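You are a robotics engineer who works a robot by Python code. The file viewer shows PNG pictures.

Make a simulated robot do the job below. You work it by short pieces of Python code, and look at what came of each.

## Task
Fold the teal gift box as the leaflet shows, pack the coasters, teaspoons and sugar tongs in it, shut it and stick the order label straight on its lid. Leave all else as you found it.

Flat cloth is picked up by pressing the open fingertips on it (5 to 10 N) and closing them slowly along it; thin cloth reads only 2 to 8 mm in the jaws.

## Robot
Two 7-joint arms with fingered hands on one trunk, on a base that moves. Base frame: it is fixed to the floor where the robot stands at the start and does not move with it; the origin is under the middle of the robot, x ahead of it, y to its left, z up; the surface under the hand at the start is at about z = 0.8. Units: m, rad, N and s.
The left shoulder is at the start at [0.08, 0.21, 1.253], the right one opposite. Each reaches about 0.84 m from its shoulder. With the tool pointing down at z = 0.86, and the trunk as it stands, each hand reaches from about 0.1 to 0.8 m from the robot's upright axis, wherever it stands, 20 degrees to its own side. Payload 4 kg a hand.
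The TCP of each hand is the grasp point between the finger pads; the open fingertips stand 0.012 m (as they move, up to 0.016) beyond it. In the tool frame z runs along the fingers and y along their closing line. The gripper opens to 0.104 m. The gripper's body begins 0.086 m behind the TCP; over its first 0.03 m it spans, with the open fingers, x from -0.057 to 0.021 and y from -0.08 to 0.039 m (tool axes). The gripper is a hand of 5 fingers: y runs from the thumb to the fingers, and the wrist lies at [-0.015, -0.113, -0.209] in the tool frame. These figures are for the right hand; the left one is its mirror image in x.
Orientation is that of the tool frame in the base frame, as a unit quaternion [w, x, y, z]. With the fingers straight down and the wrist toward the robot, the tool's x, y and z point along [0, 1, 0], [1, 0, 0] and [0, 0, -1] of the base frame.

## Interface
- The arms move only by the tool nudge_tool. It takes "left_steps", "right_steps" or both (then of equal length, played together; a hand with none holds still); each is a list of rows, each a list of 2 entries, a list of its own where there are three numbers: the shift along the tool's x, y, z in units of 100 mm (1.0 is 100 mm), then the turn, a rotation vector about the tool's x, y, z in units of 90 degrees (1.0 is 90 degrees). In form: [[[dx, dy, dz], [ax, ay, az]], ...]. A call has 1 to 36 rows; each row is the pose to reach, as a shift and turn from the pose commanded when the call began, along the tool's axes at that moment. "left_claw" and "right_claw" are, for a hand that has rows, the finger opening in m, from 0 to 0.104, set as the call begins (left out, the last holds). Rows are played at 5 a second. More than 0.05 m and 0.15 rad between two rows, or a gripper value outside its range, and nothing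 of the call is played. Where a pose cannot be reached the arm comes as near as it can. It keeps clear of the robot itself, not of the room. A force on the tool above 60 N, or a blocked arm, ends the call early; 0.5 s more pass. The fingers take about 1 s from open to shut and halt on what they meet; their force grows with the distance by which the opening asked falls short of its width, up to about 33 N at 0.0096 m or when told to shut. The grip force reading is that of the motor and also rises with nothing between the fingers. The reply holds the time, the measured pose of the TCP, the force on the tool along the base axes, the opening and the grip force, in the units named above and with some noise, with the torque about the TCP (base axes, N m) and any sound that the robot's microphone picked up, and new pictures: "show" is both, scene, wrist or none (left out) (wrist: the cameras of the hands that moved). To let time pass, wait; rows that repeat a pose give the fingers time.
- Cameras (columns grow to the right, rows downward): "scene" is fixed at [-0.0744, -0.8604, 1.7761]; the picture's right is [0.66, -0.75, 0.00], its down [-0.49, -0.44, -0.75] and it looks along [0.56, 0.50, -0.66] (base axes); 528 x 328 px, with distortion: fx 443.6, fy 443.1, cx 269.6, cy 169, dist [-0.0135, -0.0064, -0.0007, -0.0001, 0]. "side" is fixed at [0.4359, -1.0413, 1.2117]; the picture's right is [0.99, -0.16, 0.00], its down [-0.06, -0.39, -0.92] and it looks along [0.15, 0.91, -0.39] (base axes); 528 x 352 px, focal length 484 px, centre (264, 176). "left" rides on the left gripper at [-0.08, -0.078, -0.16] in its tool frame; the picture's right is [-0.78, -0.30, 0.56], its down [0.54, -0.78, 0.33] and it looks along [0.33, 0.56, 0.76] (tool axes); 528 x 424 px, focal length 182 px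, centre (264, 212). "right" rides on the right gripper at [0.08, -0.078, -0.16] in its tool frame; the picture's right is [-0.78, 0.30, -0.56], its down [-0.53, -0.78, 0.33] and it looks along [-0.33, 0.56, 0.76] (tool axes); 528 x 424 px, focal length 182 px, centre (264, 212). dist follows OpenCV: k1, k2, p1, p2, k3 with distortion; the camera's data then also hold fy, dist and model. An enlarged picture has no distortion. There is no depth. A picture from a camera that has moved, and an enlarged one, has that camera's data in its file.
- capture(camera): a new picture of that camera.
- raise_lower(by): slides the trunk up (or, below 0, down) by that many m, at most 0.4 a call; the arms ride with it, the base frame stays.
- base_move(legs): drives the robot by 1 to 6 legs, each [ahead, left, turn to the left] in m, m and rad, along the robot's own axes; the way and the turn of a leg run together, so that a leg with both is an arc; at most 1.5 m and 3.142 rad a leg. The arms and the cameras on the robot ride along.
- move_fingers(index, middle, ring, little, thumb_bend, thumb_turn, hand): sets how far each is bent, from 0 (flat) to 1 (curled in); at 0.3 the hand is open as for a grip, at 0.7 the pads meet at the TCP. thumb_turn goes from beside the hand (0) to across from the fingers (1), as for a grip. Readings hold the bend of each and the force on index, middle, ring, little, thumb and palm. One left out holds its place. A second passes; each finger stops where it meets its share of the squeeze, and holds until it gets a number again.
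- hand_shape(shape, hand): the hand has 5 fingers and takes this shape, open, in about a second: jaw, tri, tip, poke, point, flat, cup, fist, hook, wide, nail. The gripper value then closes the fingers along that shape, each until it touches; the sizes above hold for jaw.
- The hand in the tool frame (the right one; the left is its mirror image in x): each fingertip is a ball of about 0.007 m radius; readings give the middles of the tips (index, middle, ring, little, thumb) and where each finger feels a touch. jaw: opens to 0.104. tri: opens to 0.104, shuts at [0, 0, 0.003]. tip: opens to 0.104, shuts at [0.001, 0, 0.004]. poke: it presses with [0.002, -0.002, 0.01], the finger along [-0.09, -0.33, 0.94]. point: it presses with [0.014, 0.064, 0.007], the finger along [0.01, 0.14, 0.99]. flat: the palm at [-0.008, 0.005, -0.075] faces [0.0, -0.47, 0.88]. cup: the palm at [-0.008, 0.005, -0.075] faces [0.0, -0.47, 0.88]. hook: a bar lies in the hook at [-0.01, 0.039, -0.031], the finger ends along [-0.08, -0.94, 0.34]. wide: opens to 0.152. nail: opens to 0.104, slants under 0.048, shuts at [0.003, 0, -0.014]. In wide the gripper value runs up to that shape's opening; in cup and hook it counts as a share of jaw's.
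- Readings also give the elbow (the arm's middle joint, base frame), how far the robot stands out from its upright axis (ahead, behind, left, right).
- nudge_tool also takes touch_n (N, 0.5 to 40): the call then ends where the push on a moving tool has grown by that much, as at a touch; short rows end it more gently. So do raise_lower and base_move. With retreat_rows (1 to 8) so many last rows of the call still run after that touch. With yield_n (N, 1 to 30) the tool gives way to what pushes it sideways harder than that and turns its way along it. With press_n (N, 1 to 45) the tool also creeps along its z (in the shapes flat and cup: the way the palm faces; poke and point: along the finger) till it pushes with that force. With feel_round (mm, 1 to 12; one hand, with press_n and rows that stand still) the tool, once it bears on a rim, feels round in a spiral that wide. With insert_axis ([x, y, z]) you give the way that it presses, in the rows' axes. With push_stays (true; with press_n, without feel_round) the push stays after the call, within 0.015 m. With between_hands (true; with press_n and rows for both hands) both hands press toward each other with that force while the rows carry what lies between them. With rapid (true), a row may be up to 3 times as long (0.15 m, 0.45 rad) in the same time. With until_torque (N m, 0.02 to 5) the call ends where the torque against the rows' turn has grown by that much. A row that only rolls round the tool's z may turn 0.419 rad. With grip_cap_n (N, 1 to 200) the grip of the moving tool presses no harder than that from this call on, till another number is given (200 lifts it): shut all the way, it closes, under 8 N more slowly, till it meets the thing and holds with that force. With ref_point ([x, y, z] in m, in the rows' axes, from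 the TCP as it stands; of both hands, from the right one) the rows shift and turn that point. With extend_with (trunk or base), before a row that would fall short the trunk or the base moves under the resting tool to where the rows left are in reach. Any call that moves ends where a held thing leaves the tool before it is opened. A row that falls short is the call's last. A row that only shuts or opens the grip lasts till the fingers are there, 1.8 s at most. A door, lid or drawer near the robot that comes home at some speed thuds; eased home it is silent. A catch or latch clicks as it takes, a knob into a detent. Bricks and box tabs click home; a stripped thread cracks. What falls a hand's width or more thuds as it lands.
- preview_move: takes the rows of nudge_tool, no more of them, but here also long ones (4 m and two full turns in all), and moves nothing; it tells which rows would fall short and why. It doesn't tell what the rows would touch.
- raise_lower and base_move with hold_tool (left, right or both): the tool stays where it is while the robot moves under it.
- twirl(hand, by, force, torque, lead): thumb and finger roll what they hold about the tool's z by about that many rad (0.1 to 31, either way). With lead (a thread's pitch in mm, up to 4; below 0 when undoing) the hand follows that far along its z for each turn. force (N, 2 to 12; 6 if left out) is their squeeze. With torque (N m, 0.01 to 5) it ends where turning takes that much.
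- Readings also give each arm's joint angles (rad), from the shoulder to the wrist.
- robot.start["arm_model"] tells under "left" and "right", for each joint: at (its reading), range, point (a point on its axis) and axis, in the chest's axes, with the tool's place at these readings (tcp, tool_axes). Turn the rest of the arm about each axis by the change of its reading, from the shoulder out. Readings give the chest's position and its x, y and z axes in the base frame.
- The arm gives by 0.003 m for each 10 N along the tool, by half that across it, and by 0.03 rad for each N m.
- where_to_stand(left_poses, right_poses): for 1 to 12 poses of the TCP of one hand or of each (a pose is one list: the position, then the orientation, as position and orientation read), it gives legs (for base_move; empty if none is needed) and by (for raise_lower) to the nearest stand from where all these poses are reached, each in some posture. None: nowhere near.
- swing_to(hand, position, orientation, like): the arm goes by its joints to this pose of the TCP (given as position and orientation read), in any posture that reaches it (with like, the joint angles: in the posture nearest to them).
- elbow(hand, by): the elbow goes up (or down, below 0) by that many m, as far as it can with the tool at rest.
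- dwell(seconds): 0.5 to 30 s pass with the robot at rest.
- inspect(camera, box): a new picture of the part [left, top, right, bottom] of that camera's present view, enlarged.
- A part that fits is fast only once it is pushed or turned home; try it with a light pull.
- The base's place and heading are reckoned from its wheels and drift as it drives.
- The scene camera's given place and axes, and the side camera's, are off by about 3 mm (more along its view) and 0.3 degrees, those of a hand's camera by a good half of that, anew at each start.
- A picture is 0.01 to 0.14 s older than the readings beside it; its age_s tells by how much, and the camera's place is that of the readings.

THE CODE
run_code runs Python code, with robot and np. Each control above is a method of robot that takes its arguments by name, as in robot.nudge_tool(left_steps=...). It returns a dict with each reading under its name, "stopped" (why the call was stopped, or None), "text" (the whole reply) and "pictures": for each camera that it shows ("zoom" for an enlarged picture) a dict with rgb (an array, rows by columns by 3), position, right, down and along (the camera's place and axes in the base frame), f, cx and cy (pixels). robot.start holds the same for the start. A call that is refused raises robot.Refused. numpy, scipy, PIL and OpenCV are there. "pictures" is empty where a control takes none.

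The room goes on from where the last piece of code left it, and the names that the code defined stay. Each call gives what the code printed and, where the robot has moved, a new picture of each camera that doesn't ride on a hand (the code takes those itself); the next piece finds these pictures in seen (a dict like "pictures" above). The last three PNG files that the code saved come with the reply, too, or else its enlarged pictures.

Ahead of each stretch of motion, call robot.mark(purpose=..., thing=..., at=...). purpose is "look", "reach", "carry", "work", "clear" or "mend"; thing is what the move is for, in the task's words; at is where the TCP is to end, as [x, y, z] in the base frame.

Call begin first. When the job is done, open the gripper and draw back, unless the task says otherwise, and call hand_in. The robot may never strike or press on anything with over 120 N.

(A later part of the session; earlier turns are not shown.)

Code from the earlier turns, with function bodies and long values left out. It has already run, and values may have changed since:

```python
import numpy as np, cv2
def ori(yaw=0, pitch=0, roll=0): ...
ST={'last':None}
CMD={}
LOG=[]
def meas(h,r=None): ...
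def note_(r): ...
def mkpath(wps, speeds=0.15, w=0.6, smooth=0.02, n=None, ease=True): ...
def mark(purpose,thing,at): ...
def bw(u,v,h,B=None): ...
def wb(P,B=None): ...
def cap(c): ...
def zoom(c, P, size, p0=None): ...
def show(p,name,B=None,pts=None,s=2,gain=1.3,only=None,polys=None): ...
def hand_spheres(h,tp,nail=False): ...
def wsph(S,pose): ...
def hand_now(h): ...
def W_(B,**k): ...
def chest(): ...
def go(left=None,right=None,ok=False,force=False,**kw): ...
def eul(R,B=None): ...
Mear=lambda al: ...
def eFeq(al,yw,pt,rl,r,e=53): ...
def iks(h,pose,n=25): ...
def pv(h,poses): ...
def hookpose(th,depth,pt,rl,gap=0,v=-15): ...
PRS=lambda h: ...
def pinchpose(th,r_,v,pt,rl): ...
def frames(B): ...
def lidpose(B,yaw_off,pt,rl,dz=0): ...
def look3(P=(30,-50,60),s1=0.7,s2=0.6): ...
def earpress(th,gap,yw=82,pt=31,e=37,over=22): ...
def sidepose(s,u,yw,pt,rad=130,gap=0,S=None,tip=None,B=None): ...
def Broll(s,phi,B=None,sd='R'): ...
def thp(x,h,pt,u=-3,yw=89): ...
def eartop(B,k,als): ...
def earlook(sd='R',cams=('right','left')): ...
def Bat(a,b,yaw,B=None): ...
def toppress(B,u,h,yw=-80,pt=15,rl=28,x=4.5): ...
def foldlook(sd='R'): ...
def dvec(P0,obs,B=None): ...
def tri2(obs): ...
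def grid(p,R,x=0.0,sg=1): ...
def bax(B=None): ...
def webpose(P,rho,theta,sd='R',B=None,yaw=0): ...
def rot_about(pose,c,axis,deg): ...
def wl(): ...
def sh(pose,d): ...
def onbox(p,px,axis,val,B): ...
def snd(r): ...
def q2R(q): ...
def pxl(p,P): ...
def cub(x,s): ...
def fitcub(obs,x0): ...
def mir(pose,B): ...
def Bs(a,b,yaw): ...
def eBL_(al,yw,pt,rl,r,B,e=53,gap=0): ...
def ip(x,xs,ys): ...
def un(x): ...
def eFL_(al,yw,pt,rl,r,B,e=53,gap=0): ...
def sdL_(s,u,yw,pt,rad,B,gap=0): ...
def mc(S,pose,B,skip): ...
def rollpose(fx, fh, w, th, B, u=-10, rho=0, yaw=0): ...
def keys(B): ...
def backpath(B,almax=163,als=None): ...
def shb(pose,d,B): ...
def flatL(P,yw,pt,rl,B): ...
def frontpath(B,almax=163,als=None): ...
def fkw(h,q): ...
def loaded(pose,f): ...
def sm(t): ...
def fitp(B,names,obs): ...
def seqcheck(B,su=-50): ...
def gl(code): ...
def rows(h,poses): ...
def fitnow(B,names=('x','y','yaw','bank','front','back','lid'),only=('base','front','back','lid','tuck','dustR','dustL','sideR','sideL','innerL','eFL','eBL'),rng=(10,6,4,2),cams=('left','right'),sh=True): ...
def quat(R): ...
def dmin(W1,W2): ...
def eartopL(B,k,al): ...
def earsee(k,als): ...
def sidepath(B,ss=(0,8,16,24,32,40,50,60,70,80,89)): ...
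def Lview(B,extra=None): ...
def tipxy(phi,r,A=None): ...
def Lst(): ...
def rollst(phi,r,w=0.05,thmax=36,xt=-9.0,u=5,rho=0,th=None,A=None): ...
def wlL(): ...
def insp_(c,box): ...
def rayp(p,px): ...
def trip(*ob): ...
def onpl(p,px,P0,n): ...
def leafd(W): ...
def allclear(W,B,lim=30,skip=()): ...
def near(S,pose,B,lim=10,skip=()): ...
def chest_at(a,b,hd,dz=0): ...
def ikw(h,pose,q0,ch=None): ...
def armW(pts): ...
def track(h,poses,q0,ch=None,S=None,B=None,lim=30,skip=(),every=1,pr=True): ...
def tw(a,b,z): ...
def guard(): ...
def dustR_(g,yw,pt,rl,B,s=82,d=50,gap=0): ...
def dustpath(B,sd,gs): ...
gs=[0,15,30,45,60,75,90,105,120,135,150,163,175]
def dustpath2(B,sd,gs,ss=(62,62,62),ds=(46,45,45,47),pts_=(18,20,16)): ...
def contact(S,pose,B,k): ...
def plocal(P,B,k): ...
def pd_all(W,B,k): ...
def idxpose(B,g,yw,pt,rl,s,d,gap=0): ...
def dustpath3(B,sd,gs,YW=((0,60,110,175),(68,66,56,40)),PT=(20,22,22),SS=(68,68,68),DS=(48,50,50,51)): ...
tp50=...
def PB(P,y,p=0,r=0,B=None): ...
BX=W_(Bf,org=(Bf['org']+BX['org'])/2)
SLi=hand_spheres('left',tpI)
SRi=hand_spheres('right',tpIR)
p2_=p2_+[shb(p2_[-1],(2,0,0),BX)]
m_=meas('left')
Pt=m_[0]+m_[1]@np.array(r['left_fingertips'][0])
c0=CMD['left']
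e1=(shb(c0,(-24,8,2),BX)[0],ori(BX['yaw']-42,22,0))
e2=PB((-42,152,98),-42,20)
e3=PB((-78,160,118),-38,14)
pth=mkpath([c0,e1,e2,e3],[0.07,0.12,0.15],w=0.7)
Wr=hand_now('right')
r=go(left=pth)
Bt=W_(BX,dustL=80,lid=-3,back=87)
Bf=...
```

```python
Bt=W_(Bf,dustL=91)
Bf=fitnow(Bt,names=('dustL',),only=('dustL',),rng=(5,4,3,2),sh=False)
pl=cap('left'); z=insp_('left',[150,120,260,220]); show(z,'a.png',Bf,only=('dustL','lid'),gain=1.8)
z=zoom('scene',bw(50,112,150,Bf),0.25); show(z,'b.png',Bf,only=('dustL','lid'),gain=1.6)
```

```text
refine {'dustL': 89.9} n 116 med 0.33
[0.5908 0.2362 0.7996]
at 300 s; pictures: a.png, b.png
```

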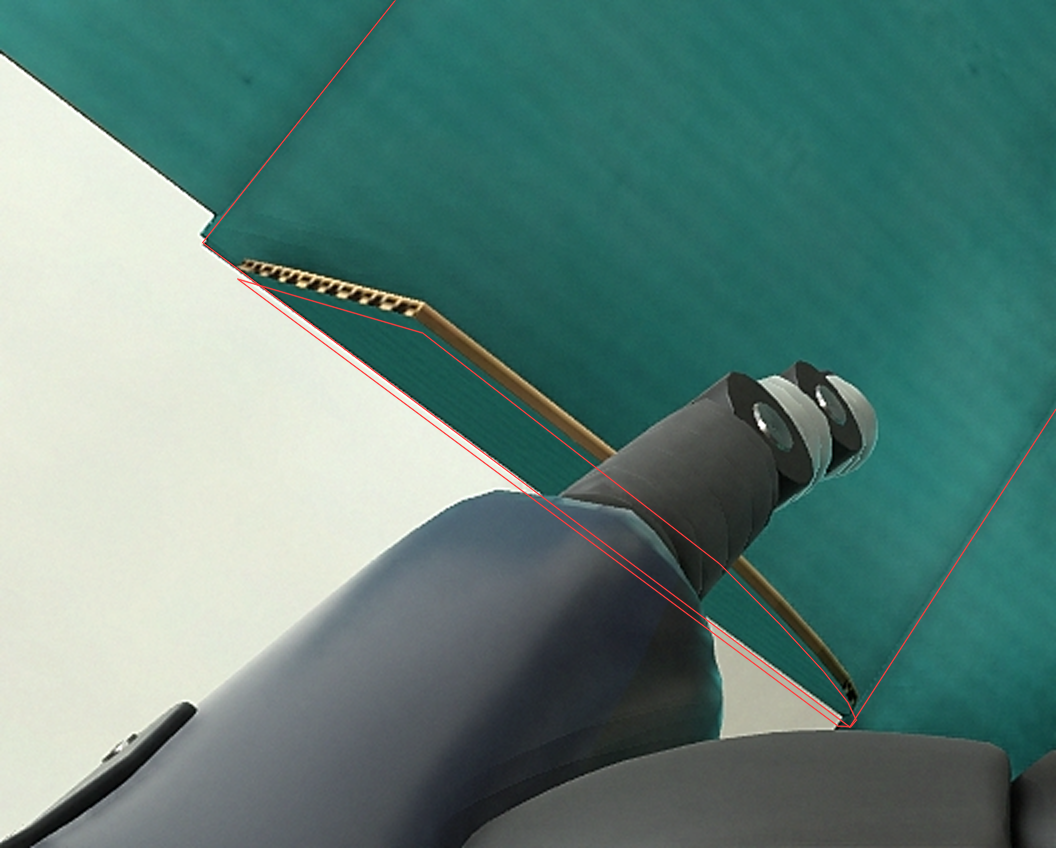

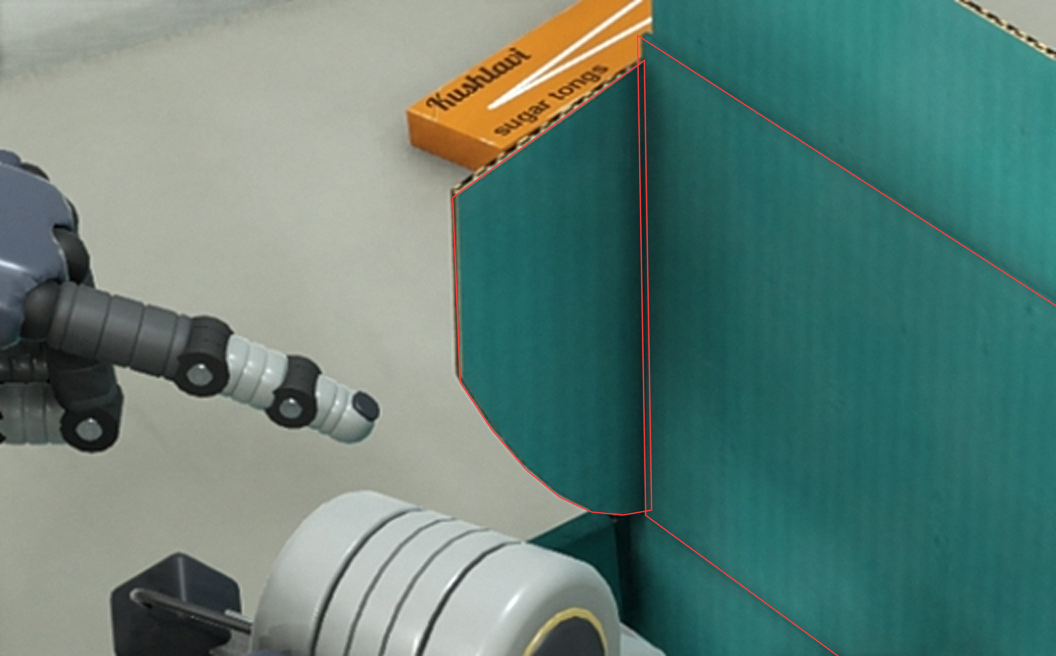

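```python
BX=W_(Bf,org=(Bf['org']+BX['org'])/2,dustL=90)
tpW=np.array([l for l in LOG if 'right_fingertips' in l and l.get('right_shape')=='wide' and abs(l['right_ft_force'][2])<3.5][-1]['right_fingertips']); print(tpW)
SRw9=hand_spheres('right',tpW); SLw9=hand_spheres('left',tpW*[-1,1,1])
tp30=tp50.copy(); tp30[:4,1]-=0.010; tp30[4,1]+=0.010
SR30=hand_spheres('right',tp30*[-1,1,1])
dpR=dustpath3(BX,'R',gs)
ER=shb(dpR[0],(9,-20,0),BX)
cR=CMD['right']; print(np.round(wb(cR[0],BX)),np.round(wb(meas('right')[0],BX)),np.round(eul(cR[1],BX)))
R1_=PB((-12,-32,104),28,6)
R2_=PB((-14,-150,122),48,12); R3_=PB((32,-243,106),66,17)
HL=PB((-3,22,13),-24,0); L1=PB((-48,128,118),-34,9); L2=PB((-14,34,104),-26,3); L3=shb(HL,(0,0,4),BX)
ra=mkpath([cR,shb(cR,(-2,0,45),BX),R1_],[0.1,0.14],w=0.7); la=mkpath([CMD['left'],L1],0.05,n=len(ra))
rb=mkpath([R1_,R2_,R3_,ER],[0.24,0.22,0.16],w=0.7,n=14); lb=mkpath([L1,L2,shb(HL,(-1,0,60),BX),L3],[0.12,0.12,0.09],w=0.7,n=14)
qR_=np.array([l for l in LOG if 'right_joint angles' in l][-1]['right_joint angles']); qL_=np.array(ST['last']['left_joint angles'])
o=track('right',ra,qR_,S=SRw9,B=BX,lim=20); o=track('right',rb+dpR,o[-1] if len(o[-1])==7 else o[-1][0],S=SR30,B=BX,lim=20)
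o=track('left',la+lb,qL_,S=SLw9,B=BX,lim=20)
print([round(dmin(wsph(SRw9,a_),wsph(SLw9,b_))) for a_,b_ in zip(ra+rb,la+lb)])
print([round(dmin(wsph(SRw9,a_),wsph(SLi,b_))) for a_,b_ in zip(ra,la)])
print([round(dmin(wsph(SRi,a_),wsph(SLw9,HL))) for a_ in dpR], [near(SRi,a_,W_(BX,dustR=g),lim=30,skip=('dustR',)) for g,a_ in zip(gs,dpR)])
```

```text
[[ 0.0058  0.0508  0.0038]
 [-0.0126  0.0509  0.0033]
 [-0.0282  0.053   0.0003]
 [-0.0434  0.0518 -0.0172]
 [ 0.0005 -0.0521  0.0031]]
[ -1. -19.  -1.] [  2. -18.  14.] [24.  1. -0.]
[0.594 0.216 0.801] [-1.04  0.41  0.64  1.28 -0.21 -0.96 -0.07]  base:-7(thumb) table:-7(index) back:6(ring) lid:16(little)
[0.593 0.216 0.809] [-1.04  0.42  0.64  1.3  -0.21 -0.98 -0.07]  base:-4(thumb) table:-2(thumb) back:7(ring) lid:11(little)
[0.593 0.216 0.824] [-1.04  0.43  0.64  1.35 -0.21 -1.03 -0.07]  back:9(ring) lid:10(little) base:11(thumb) table:14(thumb)
[0.591 0.214 0.846] [-1.05  0.43  0.64  1.42 -0.2  -1.09 -0.09]  lid:12(ring) back:13(little)
[0.589 0.21  0.87 ] [-1.05  0.42  0.64  1.5  -0.17 -1.14 -0.13]  lid:18(little)
[0.587 0.205 0.89 ] [-1.05  0.41  0.63  1.58 -0.13 -1.18 -0.17]  
[0.586 0.202 0.901] [-1.04  0.4   0.63  1.61 -0.11 -1.2  -0.19]  
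[0.586 0.202 0.904] [-1.04  0.4   0.63  1.62 -0.11 -1.2  -0.2 ]  
[0.586 0.199 0.904] [-1.03  0.4   0.64  1.63 -0.09 -1.21 -0.22]  
[0.589 0.184 0.906] [-1.    0.37  0.65  1.66 -0.   -1.22 -0.31]  
[0.594 0.158 0.91 ] [-0.92  0.34  0.68  1.7   0.14 -1.26 -0.48]  
[0.6   0.129 0.915] [-0.83  0.33  0.71  1.73  0.29 -1.33 -0.67]  
[0.607 0.101 0.918] [-0.72  0.34  0.74  1.72  0.41 -1.42 -0.85]  
[0.618 0.075 0.918] [-0.61  0.39  0.77  1.66  0.49 -1.53 -1.04]  
[0.633 0.054 0.915] [-0.49  0.46  0.78  1.56  0.53 -1.61 -1.19]  
[0.65  0.032 0.911] [-0.36  0.54  0.77  1.42  0.54 -1.7  -1.35]  
[0.668 0.014 0.906] [-0.24  0.63  0.75  1.27  0.53 -1.75 -1.48]  
[0.687 0.005 0.901] [-0.15  0.7   0.73  1.13  0.52 -1.75 -1.57]  
[0.707 0.003 0.896] [-0.09  0.76  0.72  0.99  0.5  -1.72 -1.62]  
[0.725 0.002 0.891] [-0.04  0.82  0.7   0.85  0.48 -1.67 -1.67]  
[0.735 0.001 0.888] [-0.01  0.86  0.7   0.77  0.48 -1.64 -1.7 ]  
[0.737 0.001 0.887] [-0.    0.87  0.7   0.75  0.47 -1.64 -1.7 ]  
[0.724 0.019 0.887] [-0.07  0.81  0.71  0.85  0.49 -1.65 -1.67]  
[0.706 0.014 0.888] [-0.11  0.75  0.73  0.97  0.52 -1.69 -1.64]  
[0.689 0.014 0.889] [-0.15  0.69  0.75  1.07  0.55 -1.72 -1.62]  
[0.676 0.018 0.89 ] [-0.2   0.64  0.77  1.15  0.58 -1.73 -1.59]  
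[0.664 0.024 0.891] [-0.25  0.6   0.79  1.22  0.61 -1.73 -1.57]  
[0.65  0.035 0.891] [-0.33  0.53  0.83  1.32  0.65 -1.68 -1.5 ]  
[0.64  0.047 0.891] [-0.43  0.46  0.86  1.41  0.69 -1.62 -1.43]  
[0.633 0.061 0.891] [-0.52  0.4   0.87  1.48  0.71 -1.53 -1.35]  
[0.628 0.075 0.89 ] [-0.61  0.35  0.88  1.53  0.71 -1.43 -1.27]  
[0.627 0.09  0.89 ] [-0.69  0.3   0.89  1.57  0.7  -1.32 -1.18]  stripR:13(index) sideR:14(index) innerR:16(index)
[0.629 0.103 0.889] [-0.76  0.28  0.88  1.59  0.67 -1.22 -1.09]  stripR:10(index) innerR:11(index) sideR:12(index) eBR:18(middle) dustR:20(little)
[0.633 0.114 0.888] [-0.81  0.27  0.88  1.59  0.63 -1.13 -1.01]  stripR:10(middle) sideR:11(thumb) innerR:11(index) dustR:14(little) eBR:16(middle)
[0.638 0.121 0.887] [-0.85  0.27  0.87  1.59  0.58 -1.06 -0.94]  sideR:4(thumb) stripR:5(thumb) dustR:8(little) innerR:10(thumb) eBR:14(thumb) lid:14(ring) eFR:19(thumb)
[0.482 0.375 0.918] [ 0.75 -0.01 -0.16  1.99  0.8  -1.56 -1.01]  
[0.484 0.373 0.918] [ 0.74 -0.   -0.17  1.99  0.78 -1.55 -1.  ]  
[0.49  0.369 0.918] [ 0.72  0.01 -0.19  1.99  0.75 -1.53 -0.96]  
[0.499 0.363 0.918] [ 0.69  0.02 -0.22  1.98  0.7  -1.51 -0.89]  
[0.508 0.357 0.918] [ 0.66  0.04 -0.24  1.98  0.66 -1.49 -0.83]  dustL:20(ring)
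[0.514 0.353 0.918] [ 0.64  0.06 -0.26  1.97  0.62 -1.47 -0.78]  dustL:13(ring)
[0.516 0.352 0.918] [ 0.63  0.07 -0.27  1.97  0.61 -1.47 -0.77]  dustL:9(ring)
[0.517 0.351 0.918] [ 0.62  0.07 -0.27  1.97  0.61 -1.47 -0.76]  dustL:8(ring)
[0.518 0.349 0.917] [ 0.62  0.07 -0.28  1.97  0.6  -1.46 -0.75]  dustL:7(ring)
[0.521 0.344 0.917] [ 0.6   0.07 -0.29  1.97  0.58 -1.45 -0.72]  dustL:3(ring)
[0.529 0.332 0.915] [ 0.56  0.08 -0.33  1.96  0.52 -1.42 -0.65]  dustL:-1(little)
[0.539 0.316 0.912] [ 0.51  0.09 -0.37  1.95  0.44 -1.39 -0.54]  dustL:-5(little)
[0.55  0.298 0.909] [ 0.45  0.12 -0.42  1.92  0.37 -1.36 -0.42]  dustL:6(little)
[0.56  0.282 0.904] [ 0.4   0.15 -0.45  1.89  0.3  -1.34 -0.31]  dustL:15(palm)
[0.57  0.269 0.895] [ 0.35  0.18 -0.48  1.83  0.24 -1.32 -0.21]  
[0.577 0.261 0.88 ] [ 0.32  0.2  -0.5   1.78  0.21 -1.29 -0.16]  lid:19(ring)
[0.581 0.258 0.864] [ 0.31  0.2  -0.51  1.72  0.19 -1.25 -0.14]  lid:14(ring) back:16(little)
[0.582 0.257 0.848] [ 0.31  0.18 -0.51  1.68  0.18 -1.2  -0.14]  lid:11(ring) back:12(little)
[0.583 0.256 0.833] [ 0.31  0.17 -0.51  1.64  0.18 -1.16 -0.15]  lid:9(ring) back:9(ring)
[0.583 0.256 0.823] [ 0.31  0.16 -0.51  1.62  0.18 -1.12 -0.16]  back:8(ring) lid:9(little) base:10(index) table:12(index)
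[0.583 0.257 0.818] [ 0.31  0.16 -0.51  1.61  0.18 -1.11 -0.16]  base:5(index) table:8(index) back:8(ring) lid:9(little)
[0.583 0.257 0.817] [ 0.31  0.15 -0.51  1.6   0.18 -1.1  -0.16]  base:4(index) table:6(index) back:8(ring) lid:9(little)
[90, 90, 90, 91, 93, 90, 89, 88, 89, 95, 103, 110, 117, 126, 133, 148, 165, 179, 188, 198, 203, 204]
[73, 69, 64, 61, 64, 59, 57, 56]
[171, 166, 159, 150, 140, 129, 117, 105, 94, 85, 67, 56, 49] ['', '', '', '', '', '', '', '', '', '', 'lid:24(index)', 'lid:14(index)', 'lid:4(index)']
at 300 s; pictures: none, as the robot has not moved
```

```python
L1=PB((-80,128,118),-33,10); L15=PB((-58,58,114),-28,6); L2=PB((-16,26,102),-25,2)
HL=PB((-4,22,13),-24,0); L3=shb(HL,(0,0,3),BX)
la=mkpath([CMD['left'],L1],0.05,n=len(ra))
lb=mkpath([L1,L15,L2,shb(HL,(-1,0,60),BX),L3],[0.13,0.12,0.11,0.09],w=0.7,n=15)
rb=mkpath([R1_,R2_,R3_,ER],[0.24,0.22,0.16],w=0.7,n=15)
o=track('left',la+lb,qL_,S=SLw9,B=BX,lim=22)
print([round(dmin(wsph(SRw9,a_),wsph(SLw9,b_))) for a_,b_ in zip(ra+rb,la+lb)])
print([round(dmin(wsph(SRw9,a_),wsph(SLi,b_))) for a_,b_ in zip(ra,la)])
print([near(SR30,a_,BX,lim=25) for a_ in rb]); print(near(SRi,ER,BX,lim=60))
print(pv('right',ra+rb), pv('left',la+lb))
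```

```text
[0.481 0.374 0.918] [ 0.75 -0.01 -0.16  1.99  0.8  -1.56 -1.02]  
[0.481 0.372 0.918] [ 0.74 -0.01 -0.16  2.    0.79 -1.55 -1.  ]  
[0.482 0.367 0.918] [ 0.73 -0.02 -0.18  2.01  0.76 -1.54 -0.97]  
[0.483 0.36  0.918] [ 0.71 -0.04 -0.2   2.03  0.71 -1.51 -0.93]  
[0.485 0.353 0.918] [ 0.69 -0.05 -0.22  2.05  0.67 -1.49 -0.88]  
[0.485 0.348 0.918] [ 0.67 -0.06 -0.23  2.07  0.64 -1.48 -0.84]  
[0.486 0.345 0.918] [ 0.66 -0.06 -0.24  2.07  0.62 -1.48 -0.83]  
[0.486 0.344 0.918] [ 0.66 -0.06 -0.25  2.07  0.62 -1.47 -0.82]  
[0.487 0.343 0.917] [ 0.66 -0.06 -0.25  2.07  0.61 -1.47 -0.81]  
[0.49  0.337 0.917] [ 0.64 -0.06 -0.27  2.08  0.58 -1.45 -0.77]  
[0.498 0.323 0.916] [ 0.6  -0.06 -0.32  2.08  0.51 -1.42 -0.69]  
[0.509 0.305 0.915] [ 0.54 -0.04 -0.38  2.07  0.42 -1.38 -0.57]  
[0.522 0.288 0.913] [ 0.49  0.   -0.44  2.04  0.34 -1.36 -0.44]  
[0.537 0.275 0.909] [ 0.44  0.06 -0.49  1.98  0.27 -1.35 -0.32]  front:22(thumb)
[0.554 0.266 0.903] [ 0.4   0.13 -0.52  1.91  0.23 -1.34 -0.22]  front:19(thumb)
[0.567 0.26  0.894] [ 0.36  0.18 -0.54  1.84  0.21 -1.33 -0.16]  front:19(thumb)
[0.576 0.257 0.879] [ 0.35  0.2  -0.55  1.77  0.19 -1.29 -0.12]  lid:20(ring) front:21(thumb)
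[0.58  0.256 0.863] [ 0.34  0.2  -0.55  1.72  0.19 -1.25 -0.12]  lid:15(ring) back:16(little)
[0.582 0.256 0.847] [ 0.34  0.18 -0.55  1.68  0.18 -1.2  -0.13]  lid:12(ring) back:13(little)
[0.582 0.256 0.832] [ 0.34  0.17 -0.55  1.65  0.18 -1.15 -0.14]  back:10(ring) lid:10(ring) base:19(index) front:22(thumb) table:22(index)
[0.582 0.256 0.822] [ 0.35  0.16 -0.55  1.62  0.18 -1.12 -0.15]  base:9(index) back:9(ring) lid:10(little) table:11(index) front:21(thumb)
[0.582 0.256 0.817] [ 0.35  0.15 -0.55  1.61  0.18 -1.1  -0.16]  base:4(index) table:6(index) back:9(ring) lid:10(little) front:20(thumb)
[0.582 0.256 0.816] [ 0.35  0.15 -0.55  1.6   0.18 -1.1  -0.16]  base:3(index) table:5(index) back:9(ring) lid:10(little) front:20(thumb)
[90, 88, 86, 85, 92, 100, 100, 100, 101, 105, 107, 106, 108, 114, 123, 138, 155, 170, 181, 190, 199, 204, 205]
[73, 71, 68, 69, 68, 68, 67, 66]
['', '', '', 'stripR:24(thumb)', '', '', '', 'dustR:24(little)', '', '', '', '', '', '', '']
dustR:17(index)
['every row is in reach'] ['left hand would fall short: row 15, 16, 17, 18, 19, 20, 21, 22, 23 (row 15: the arm would meet the other arm; short by 0.004 m and 0.0 rad; another posture of the arm rea']
at 300 s; pictures: scene, side
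```

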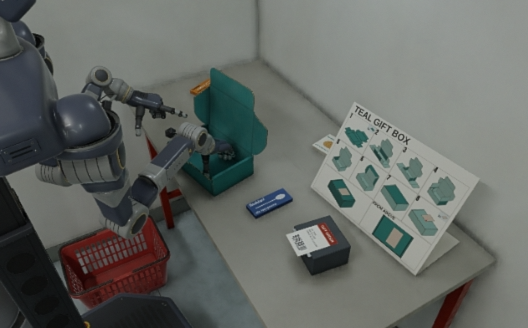

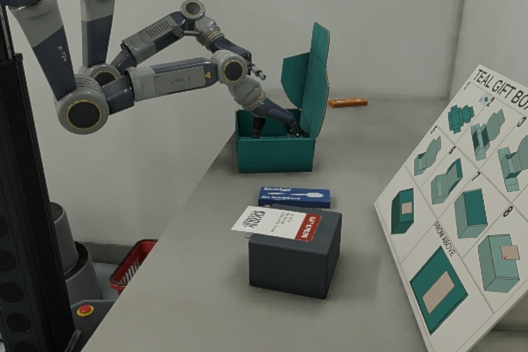

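```python
mark('reach','teal gift box: right dust flap',list(np.round(ER[0],3)))
r=go(left=la,right=ra,left_claw=0.09)
print(r['left_fingertips'],r['left_bend'],r['left_shape'])
```

```text
left rows 8 err mm [0.4 0.2 0.5] deg [-0.1 -0.  -0.2]
right rows 8 err mm [-0.7  0.1  1. ] deg [-0.4  0.1 -0.3]
t 302.6 stopped None
  left p [0.5701 0.1741 0.9181] F [0.1, -0.9, -0.3] w 0.0883 ff [0.0, 0.0, 0.1, 0.0, 0.0, 0.0] q [ 0.66 -0.07 -0.23  2.09  0.63 -1.48 -0.83]
  right p [0.6186 0.0073 0.9046] F [-0.4, -0.5, 0.5] w 0.0892 ff [0.0, 0.1, 0.1, 0.0, 0.0, 0.1] q [-1.04  0.39  0.61  1.64 -0.12 -1.22 -0.17]
  > left joints allow a turn about the tool's z of: [3.665, -1.745]
  > right joints allow a turn about the tool's z of: [2.967, -3.142]
[[-0.006, 0.0516, 0.0045], [0.0106, 0.0512, 0.0041], [0.0274, 0.0526, 0.0013], [0.0431, 0.0519, -0.0157], [0.0006, -0.0526, 0.003]] [0.36, 0.36, 0.36, 0.36, 0.36, 0.98] wide
at 303 s; pictures: scene, side
```

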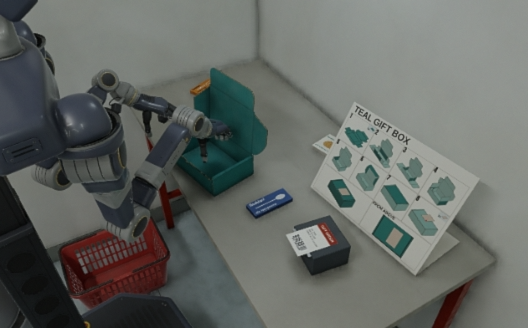

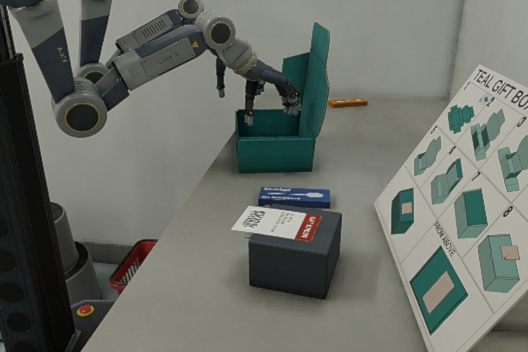

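```python
r=go(left=lb,right=rb,right_claw=0.03)
if r['stopped'] is None:
    r=note_(robot.move_fingers(hand='right',index=0.02,middle=1.0,ring=1.0,little=1.0,thumb_bend=0.33,thumb_turn=0.15))
    mark('work','teal gift box (hold its floor down)',list(np.round(HL[0],3)))
    r=go(left=[CMD['left']]*6,press_n=25,push_stays=True)
    print(CMD['left'][0]-meas('left')[0])
    Bf=fitnow(BX,names=('x','y','yaw','back','lid','dustL','front'),only=('base','front','back','lid','tuck','dustR','dustL','sideR','sideL'))
    print(robot.preview_move(right_steps=[[[0,0,0],[0,0,0]]])['text'])
```

```text
left rows 15 err mm [-2.1  0.2  0.7] deg [ 0.1 -0.1  0.2]
right rows 15 err mm [-0.2  0.3 -0.6] deg [ 0.1 -0.  -0.2]
t 306.7 stopped None
  left p [0.6312 0.0602 0.8163] F [-0.5, -0.1, 0.3] w 0.0884 ff [0.1, 0.8, 0.0, 0.0, 0.0, 0.0] q [ 0.39  0.13 -0.59  1.64  0.17 -1.1  -0.16]
  right p [ 0.6999 -0.2305  0.8866] F [0.2, 0.2, 0.0] w 0.0299 ff [0.1, 0.1, 0.1, 0.0, 0.1, 0.0] q [-0.01  0.84  0.67  0.81  0.51 -1.66 -1.68]
  > left joints allow a turn about the tool's z of: [3.142, -3.142]
  > right joints allow a turn about the tool's z of: [3.665, -0.698]
left rows 6 err mm [ 1.2 -3.3 -2.7] deg [-0.3 -1.3  0.2]
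t 309.7 stopped None
  left p [0.6345 0.0567 0.8129] F [-4.1, 0.7, 26.3] w 0.0873 ff [0.0, 15.5, 0.1, 0.0, 10.4, 0.0] q [ 0.38  0.13 -0.59  1.62  0.17 -1.06 -0.16]
  > left joints allow a turn about the tool's z of: [2.967, -3.142]
[-0.0023  0.003  -0.0139]
refine {'x': 632.5, 'y': 34.4, 'yaw': -6.5, 'back': 84.9, 'lid': 0.5, 'dustL': 85.4, 'front': 85.4} n 926 med 0.39
[0.5896 0.2318 0.7996]
every row is in reach
right fingertips at the last pose, as now bent (base frame): [[0.729, -0.154, 0.94], [0.696, -0.259, 0.938], [0.706, -0.271, 0.939], [0.713, -0.278, 0.936], [0.585, -0.229, 0.931]]
at 310 s; pictures: scene, side, a.png, b.png
```

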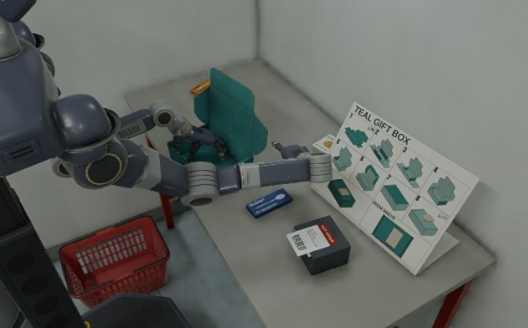

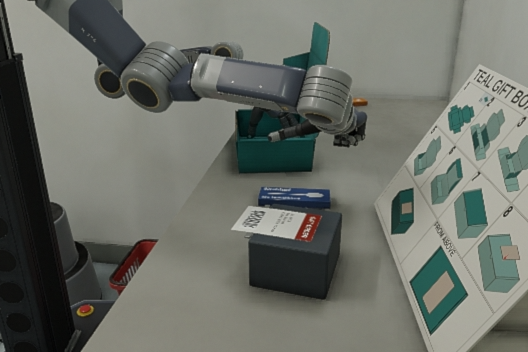

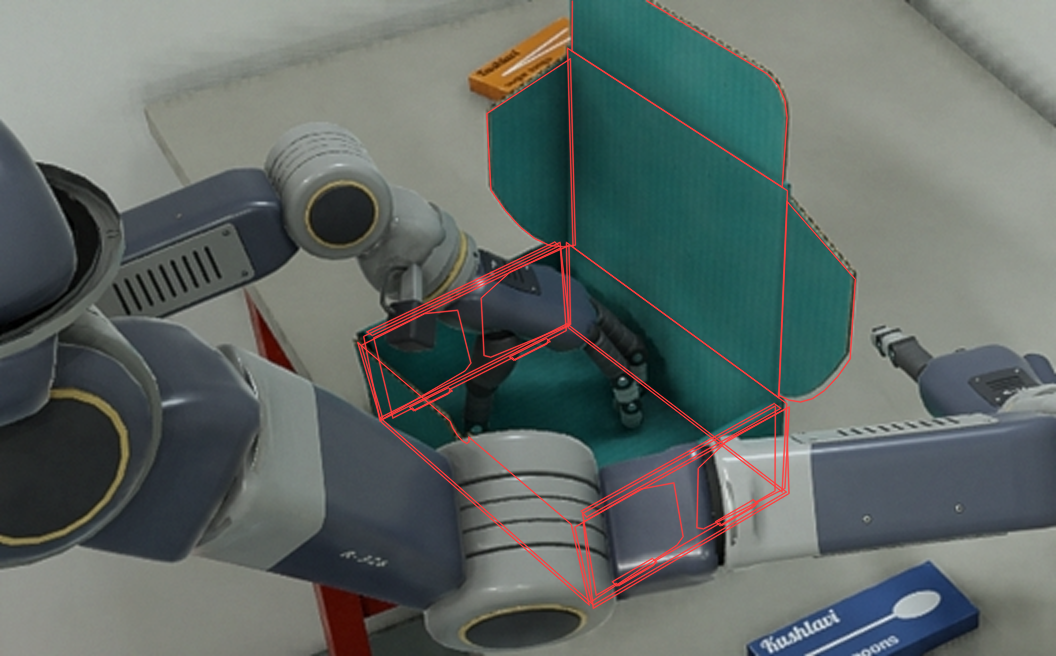

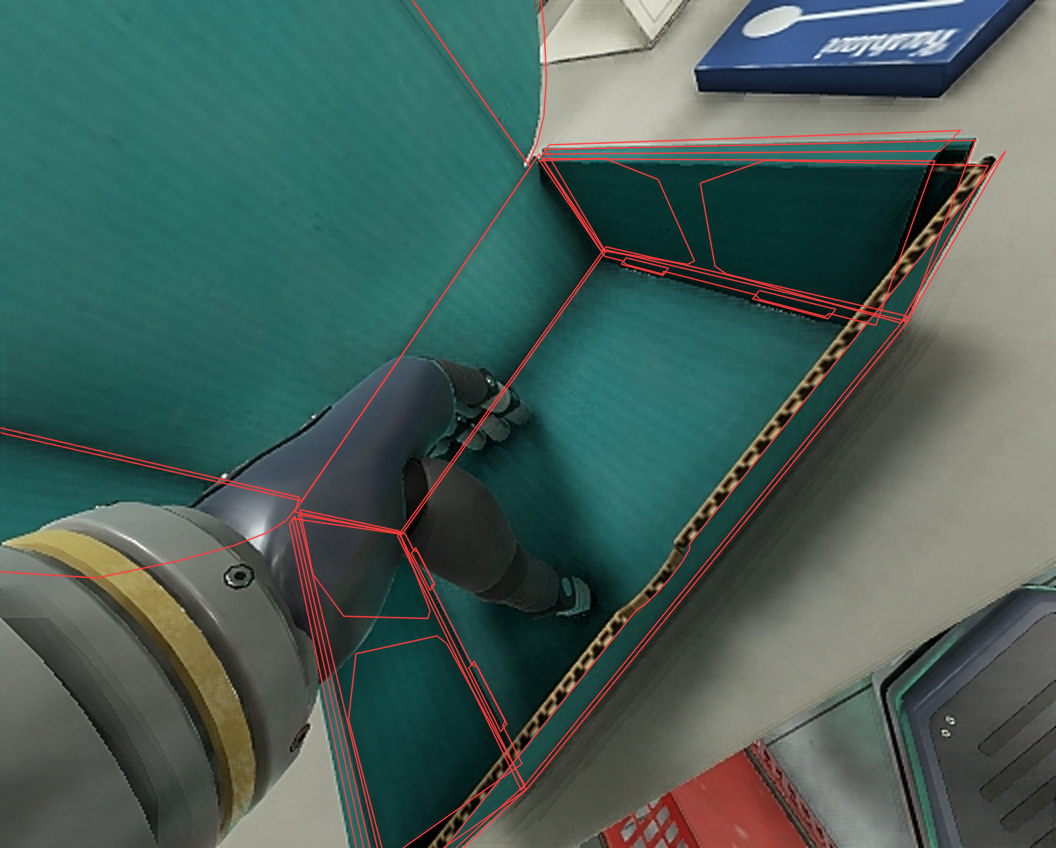

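```python
pr=cap('right'); show(pr,'a.png',BX)
Bf=fitnow(BX,names=('x','y','back','lid'),only=('base','front','back','lid','tuck','dustR','sideR'),cams=('right',),sh=False)
dpR=dustpath3(BX,'R',gs)
```

```text
refine {'x': 633.0, 'y': 35.6, 'back': 85.2, 'lid': 0.1} n 568 med 0.31
[0.5896 0.2331 0.7996]
at 310 s; pictures: a.png
```

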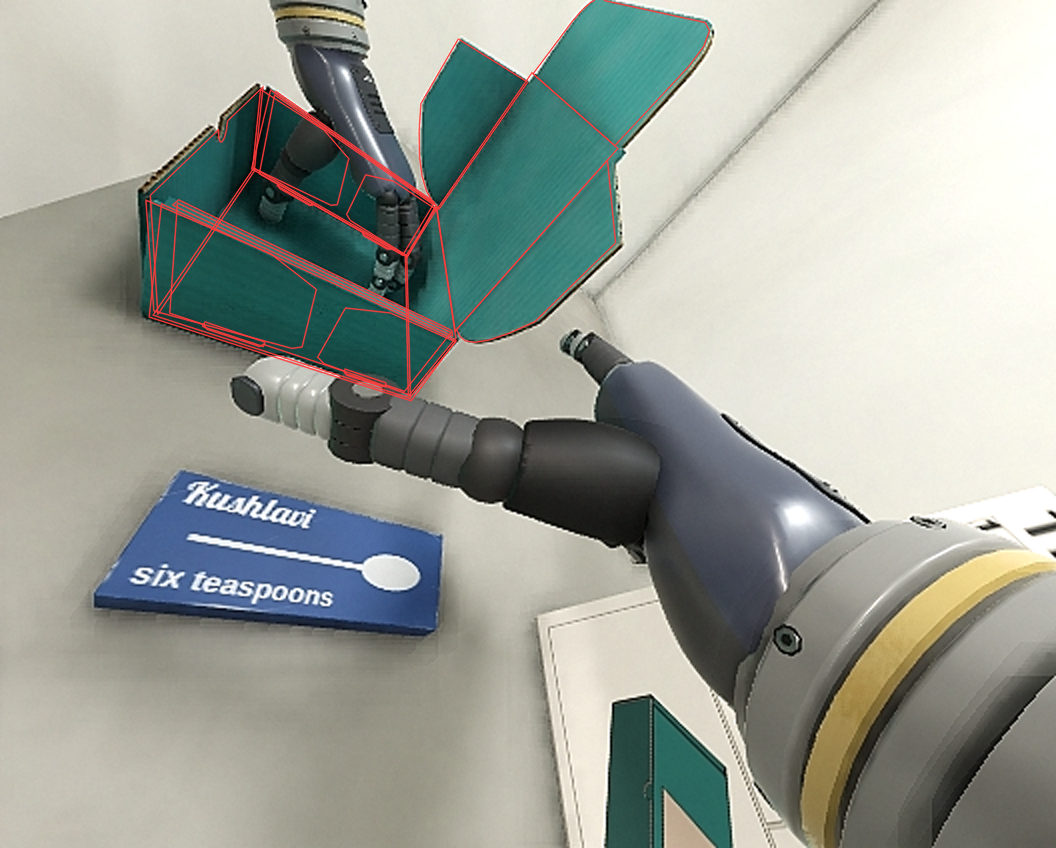

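```python
prS=pr
BX=W_(BX,org=(Bf['org']+BX['org'])/2,back=86.3,lid=-1.3)
A0=shb(dustpath3(BX,'R',[0])[0],(5,0,0),BX)
p1_=dustpath3(BX,'R',[0,8,18,30,43,56,69,81,90])
mark('work','teal gift box: fold right dust flap',list(np.round(dpR[-1][0],3)))
c0=CMD['right']
r=go(right=[(0.6*c0[0]+0.4*A0[0],A0[1]),(0.1*c0[0]+0.9*A0[0],A0[1])]+p1_)
print(r['right_fingertips'][0], r.get('right_touch'))
Bt=W_(BX,dustR=85,back=90,lid=2)
Bf=fitnow(Bt,names=('back','lid','dustR'),only=('base','front','back','lid','tuck','dustR','dustL'),cams=('right',),rng=(12,10,8,6,4,3,2),sh=False)
pr=cap('right'); show(pr,'a.png',Bf)
m_=meas('right'); Pt=m_[0]+m_[1]@np.array(r['right_fingertips'][0]); print(np.round(plocal(Pt,Bf,'dustR')[0]*1000-[152,-112,0],1), np.round(wb(Pt,Bf)))
```

```text
right rows 11 err mm [-3.2 -1.7  1.2] deg [ 0.3  0.2 -0.3]
t 312.4 stopped None
  right p [ 0.6191 -0.1595  0.8915] F [0.4, -1.9, -0.4] w 0.1473 ff [2.4, 0.0, 0.0, 0.1, 0.0, 0.0] q [-0.42  0.44  0.84  1.44  0.71 -1.62 -1.41]
  > right joints allow a turn about the tool's z of: [4.712, -2.269]
[0.012, 0.0946, -0.0225] [[0.0167, 0.1035, -0.0232], None, None, None, None]
refine {'back': 88.2, 'lid': 2.6, 'dustR': 81.4} n 737 med 0.45
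[0.5901 0.2343 0.7996]
[ 75.2 -44.3  -2.5] [  37. -122.  148.]
at 314 s; pictures: scene, side, a.png
```

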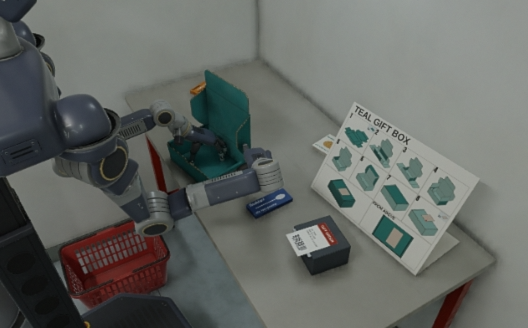

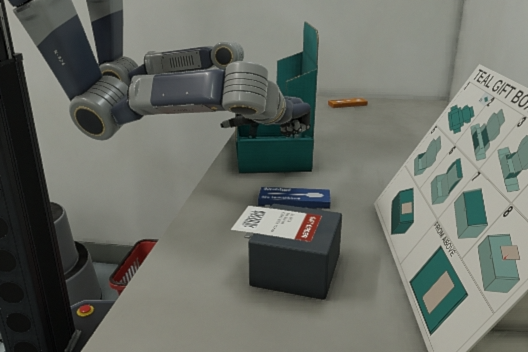

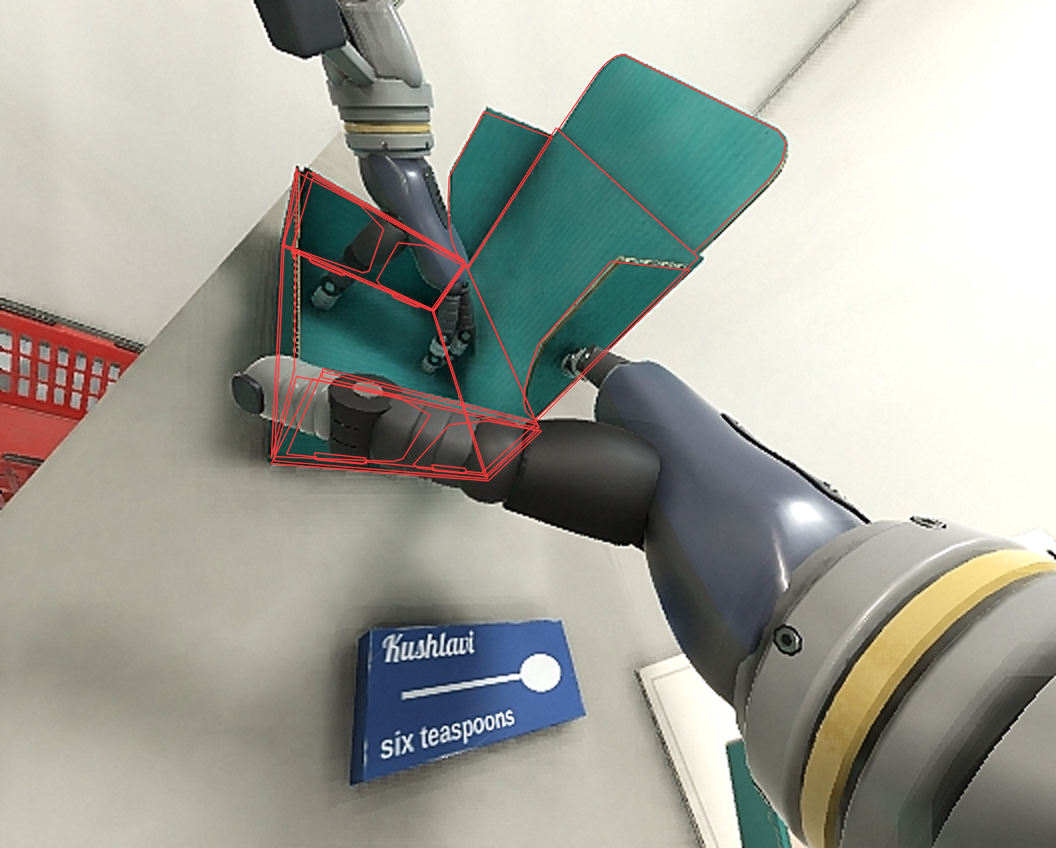

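```python
prS2=pr
p2_=dustpath3(BX,'R',[97,108,121,135,149,161,170,175],DS=(48,50,48,47))
p2_=p2_+[shb(p2_[-1],(2,0,0),BX)]
r=go(right=p2_)
print(r['right_fingertips'][0], r.get('right_touch'))
Bt=W_(BX,dustR=166,lid=-9,back=87)
Bf=fitnow(Bt,names=('back','lid','dustR'),only=('base','front','back','lid','tuck','dustR','dustL'),cams=('right',),rng=(12,10,8,6,4,3,2),sh=False)
pr=cap('right'); show(pr,'a.png',Bf,gain=1.7)
z=zoom('side',bw(60,-90,150,Bf),0.3); show(z,'b.png',Bf,gain=1.6)
m_=meas('right'); Pt=m_[0]+m_[1]@np.array(r['right_fingertips'][0]); print(np.round(plocal(Pt,Bf,'dustR')[0]*1000-[152,-112,0],1), np.round(wb(Pt,Bf)))
```

```text
right rows 9 err mm [-0.3  1.5  2.2] deg [-0.1 -0.4  0.5]
t 316.2 stopped None
  right p [ 0.6456 -0.0895  0.8892] F [-1.6, -0.1, 0.7] w 0.1477 ff [1.9, 0.0, 0.0, 0.0, 0.1, 0.0] q [-0.83  0.26  0.86  1.6   0.59 -1.07 -0.96]
  > right joints allow a turn about the tool's z of: [4.014, -2.793]
[0.0062, 0.089, -0.0169] [[0.0019, 0.0965, -0.0175], None, None, None, None]
refine {'back': 84.6, 'lid': -2.8, 'dustR': 151.1} n 711 med 0.47
[0.5901 0.2343 0.7996]
[ 63.7 -44.6   7.8] [ 79. -70. 139.]
at 317 s; pictures: scene, side, a.png, b.png
```

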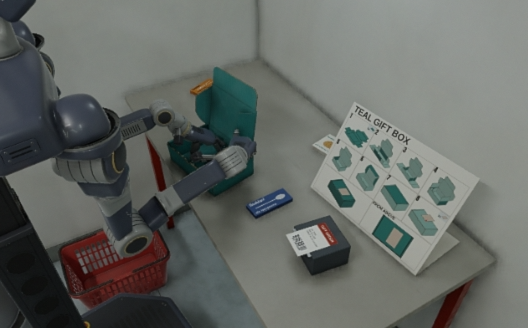

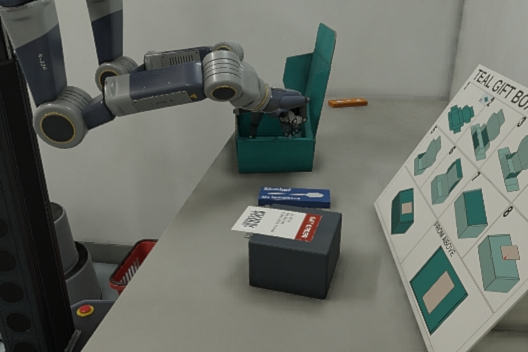

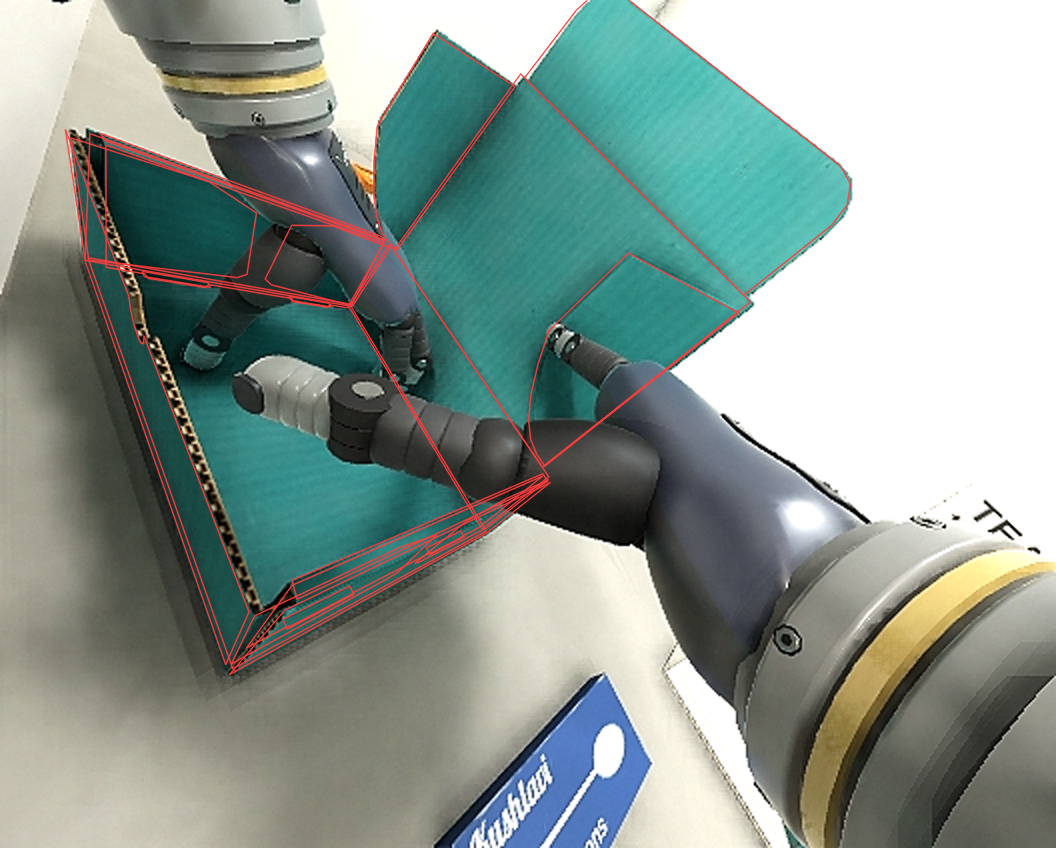

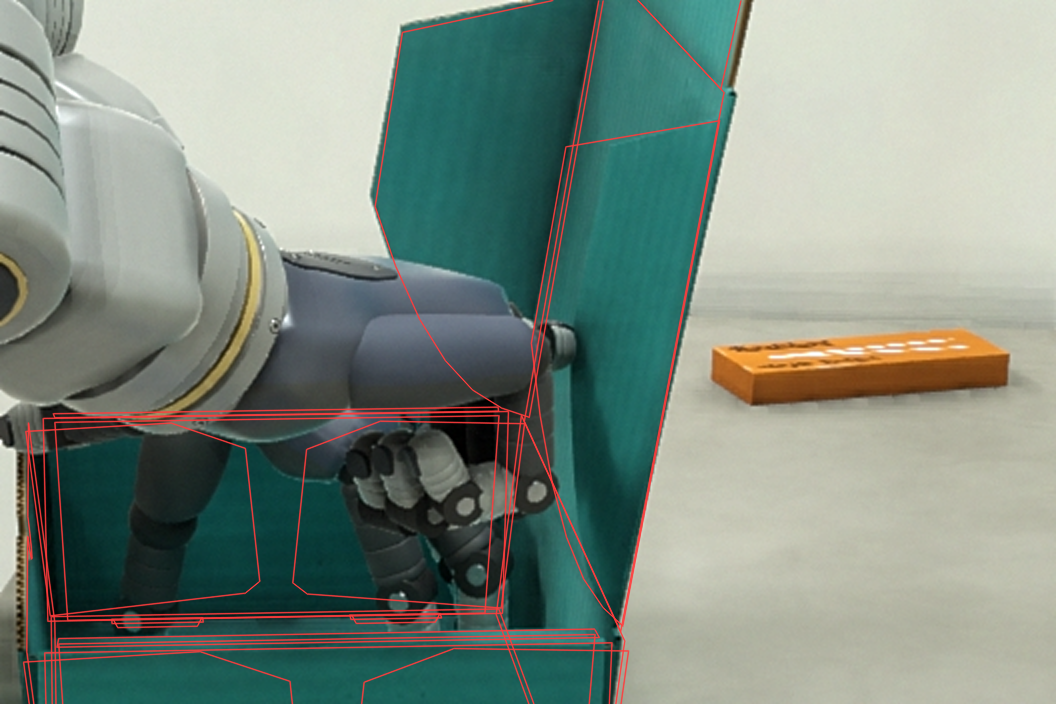

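```python
prS3=pr
c0=CMD['right']; c1=shb(c0,(4,2,0),BX)
e1=(shb(c1,(-28,-8,2),BX)[0],ori(BX['yaw']+42,22,0))
e2=PB((-42,-152,98),42,20)
e3=PB((-62,-175,112),40,15)
pth=[shb(c0,(2,1,0),BX),c1]+mkpath([c1,e1,e2,e3],[0.08,0.12,0.15],w=0.7)
Wl=hand_now('left')
print([round(dmin(wsph(SRi,p_),Wl)) for p_ in pth])
r=go(right=pth)
Bt=W_(BX,dustR=86,dustL=87,lid=-2,back=86)
Bf=fitnow(Bt,names=('x','y','yaw','back','lid','dustR','dustL'),only=('base','front','back','lid','tuck','dustR','dustL','sideR'),cams=('right',),rng=(8,6,4,3,2),sh=False)
pr=cap('right'); show(pr,'a.png',Bf,gain=1.4)
z=zoom('side',bw(60,0,150,Bf),0.4); show(z,'b.png',Bf,gain=1.6)
z=zoom('scene',bw(60,0,150,Bf),0.5); show(z,'c.png',Bf,gain=1.6)
```

```text
[51, 51, 51, 51, 51, 55, 63, 74, 83, 88, 89]
right rows 11 err mm [0.3 1.  0.5] deg [-0.2 -0.1 -0.2]
t 320.5 stopped None
  right p [ 0.5529 -0.1293  0.9121] F [-0.2, -0.1, 0.2] w 0.1471 ff [0.0, 0.1, 0.0, 0.1, 0.0, 0.1] q [-0.85  0.    0.85  1.95  0.6  -1.26 -0.74]
  > right joints allow a turn about the tool's z of: [4.363, -1.047]
refine {'x': 633.3, 'y': 36.3, 'yaw': -6.4, 'back': 85.0, 'lid': 0.2, 'dustR': 91.4, 'dustL': 87.3} n 902 med 0.33
[0.5896 0.2339 0.7996]
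at 320 s; pictures: scene, side, a.png, b.png, c.png
```

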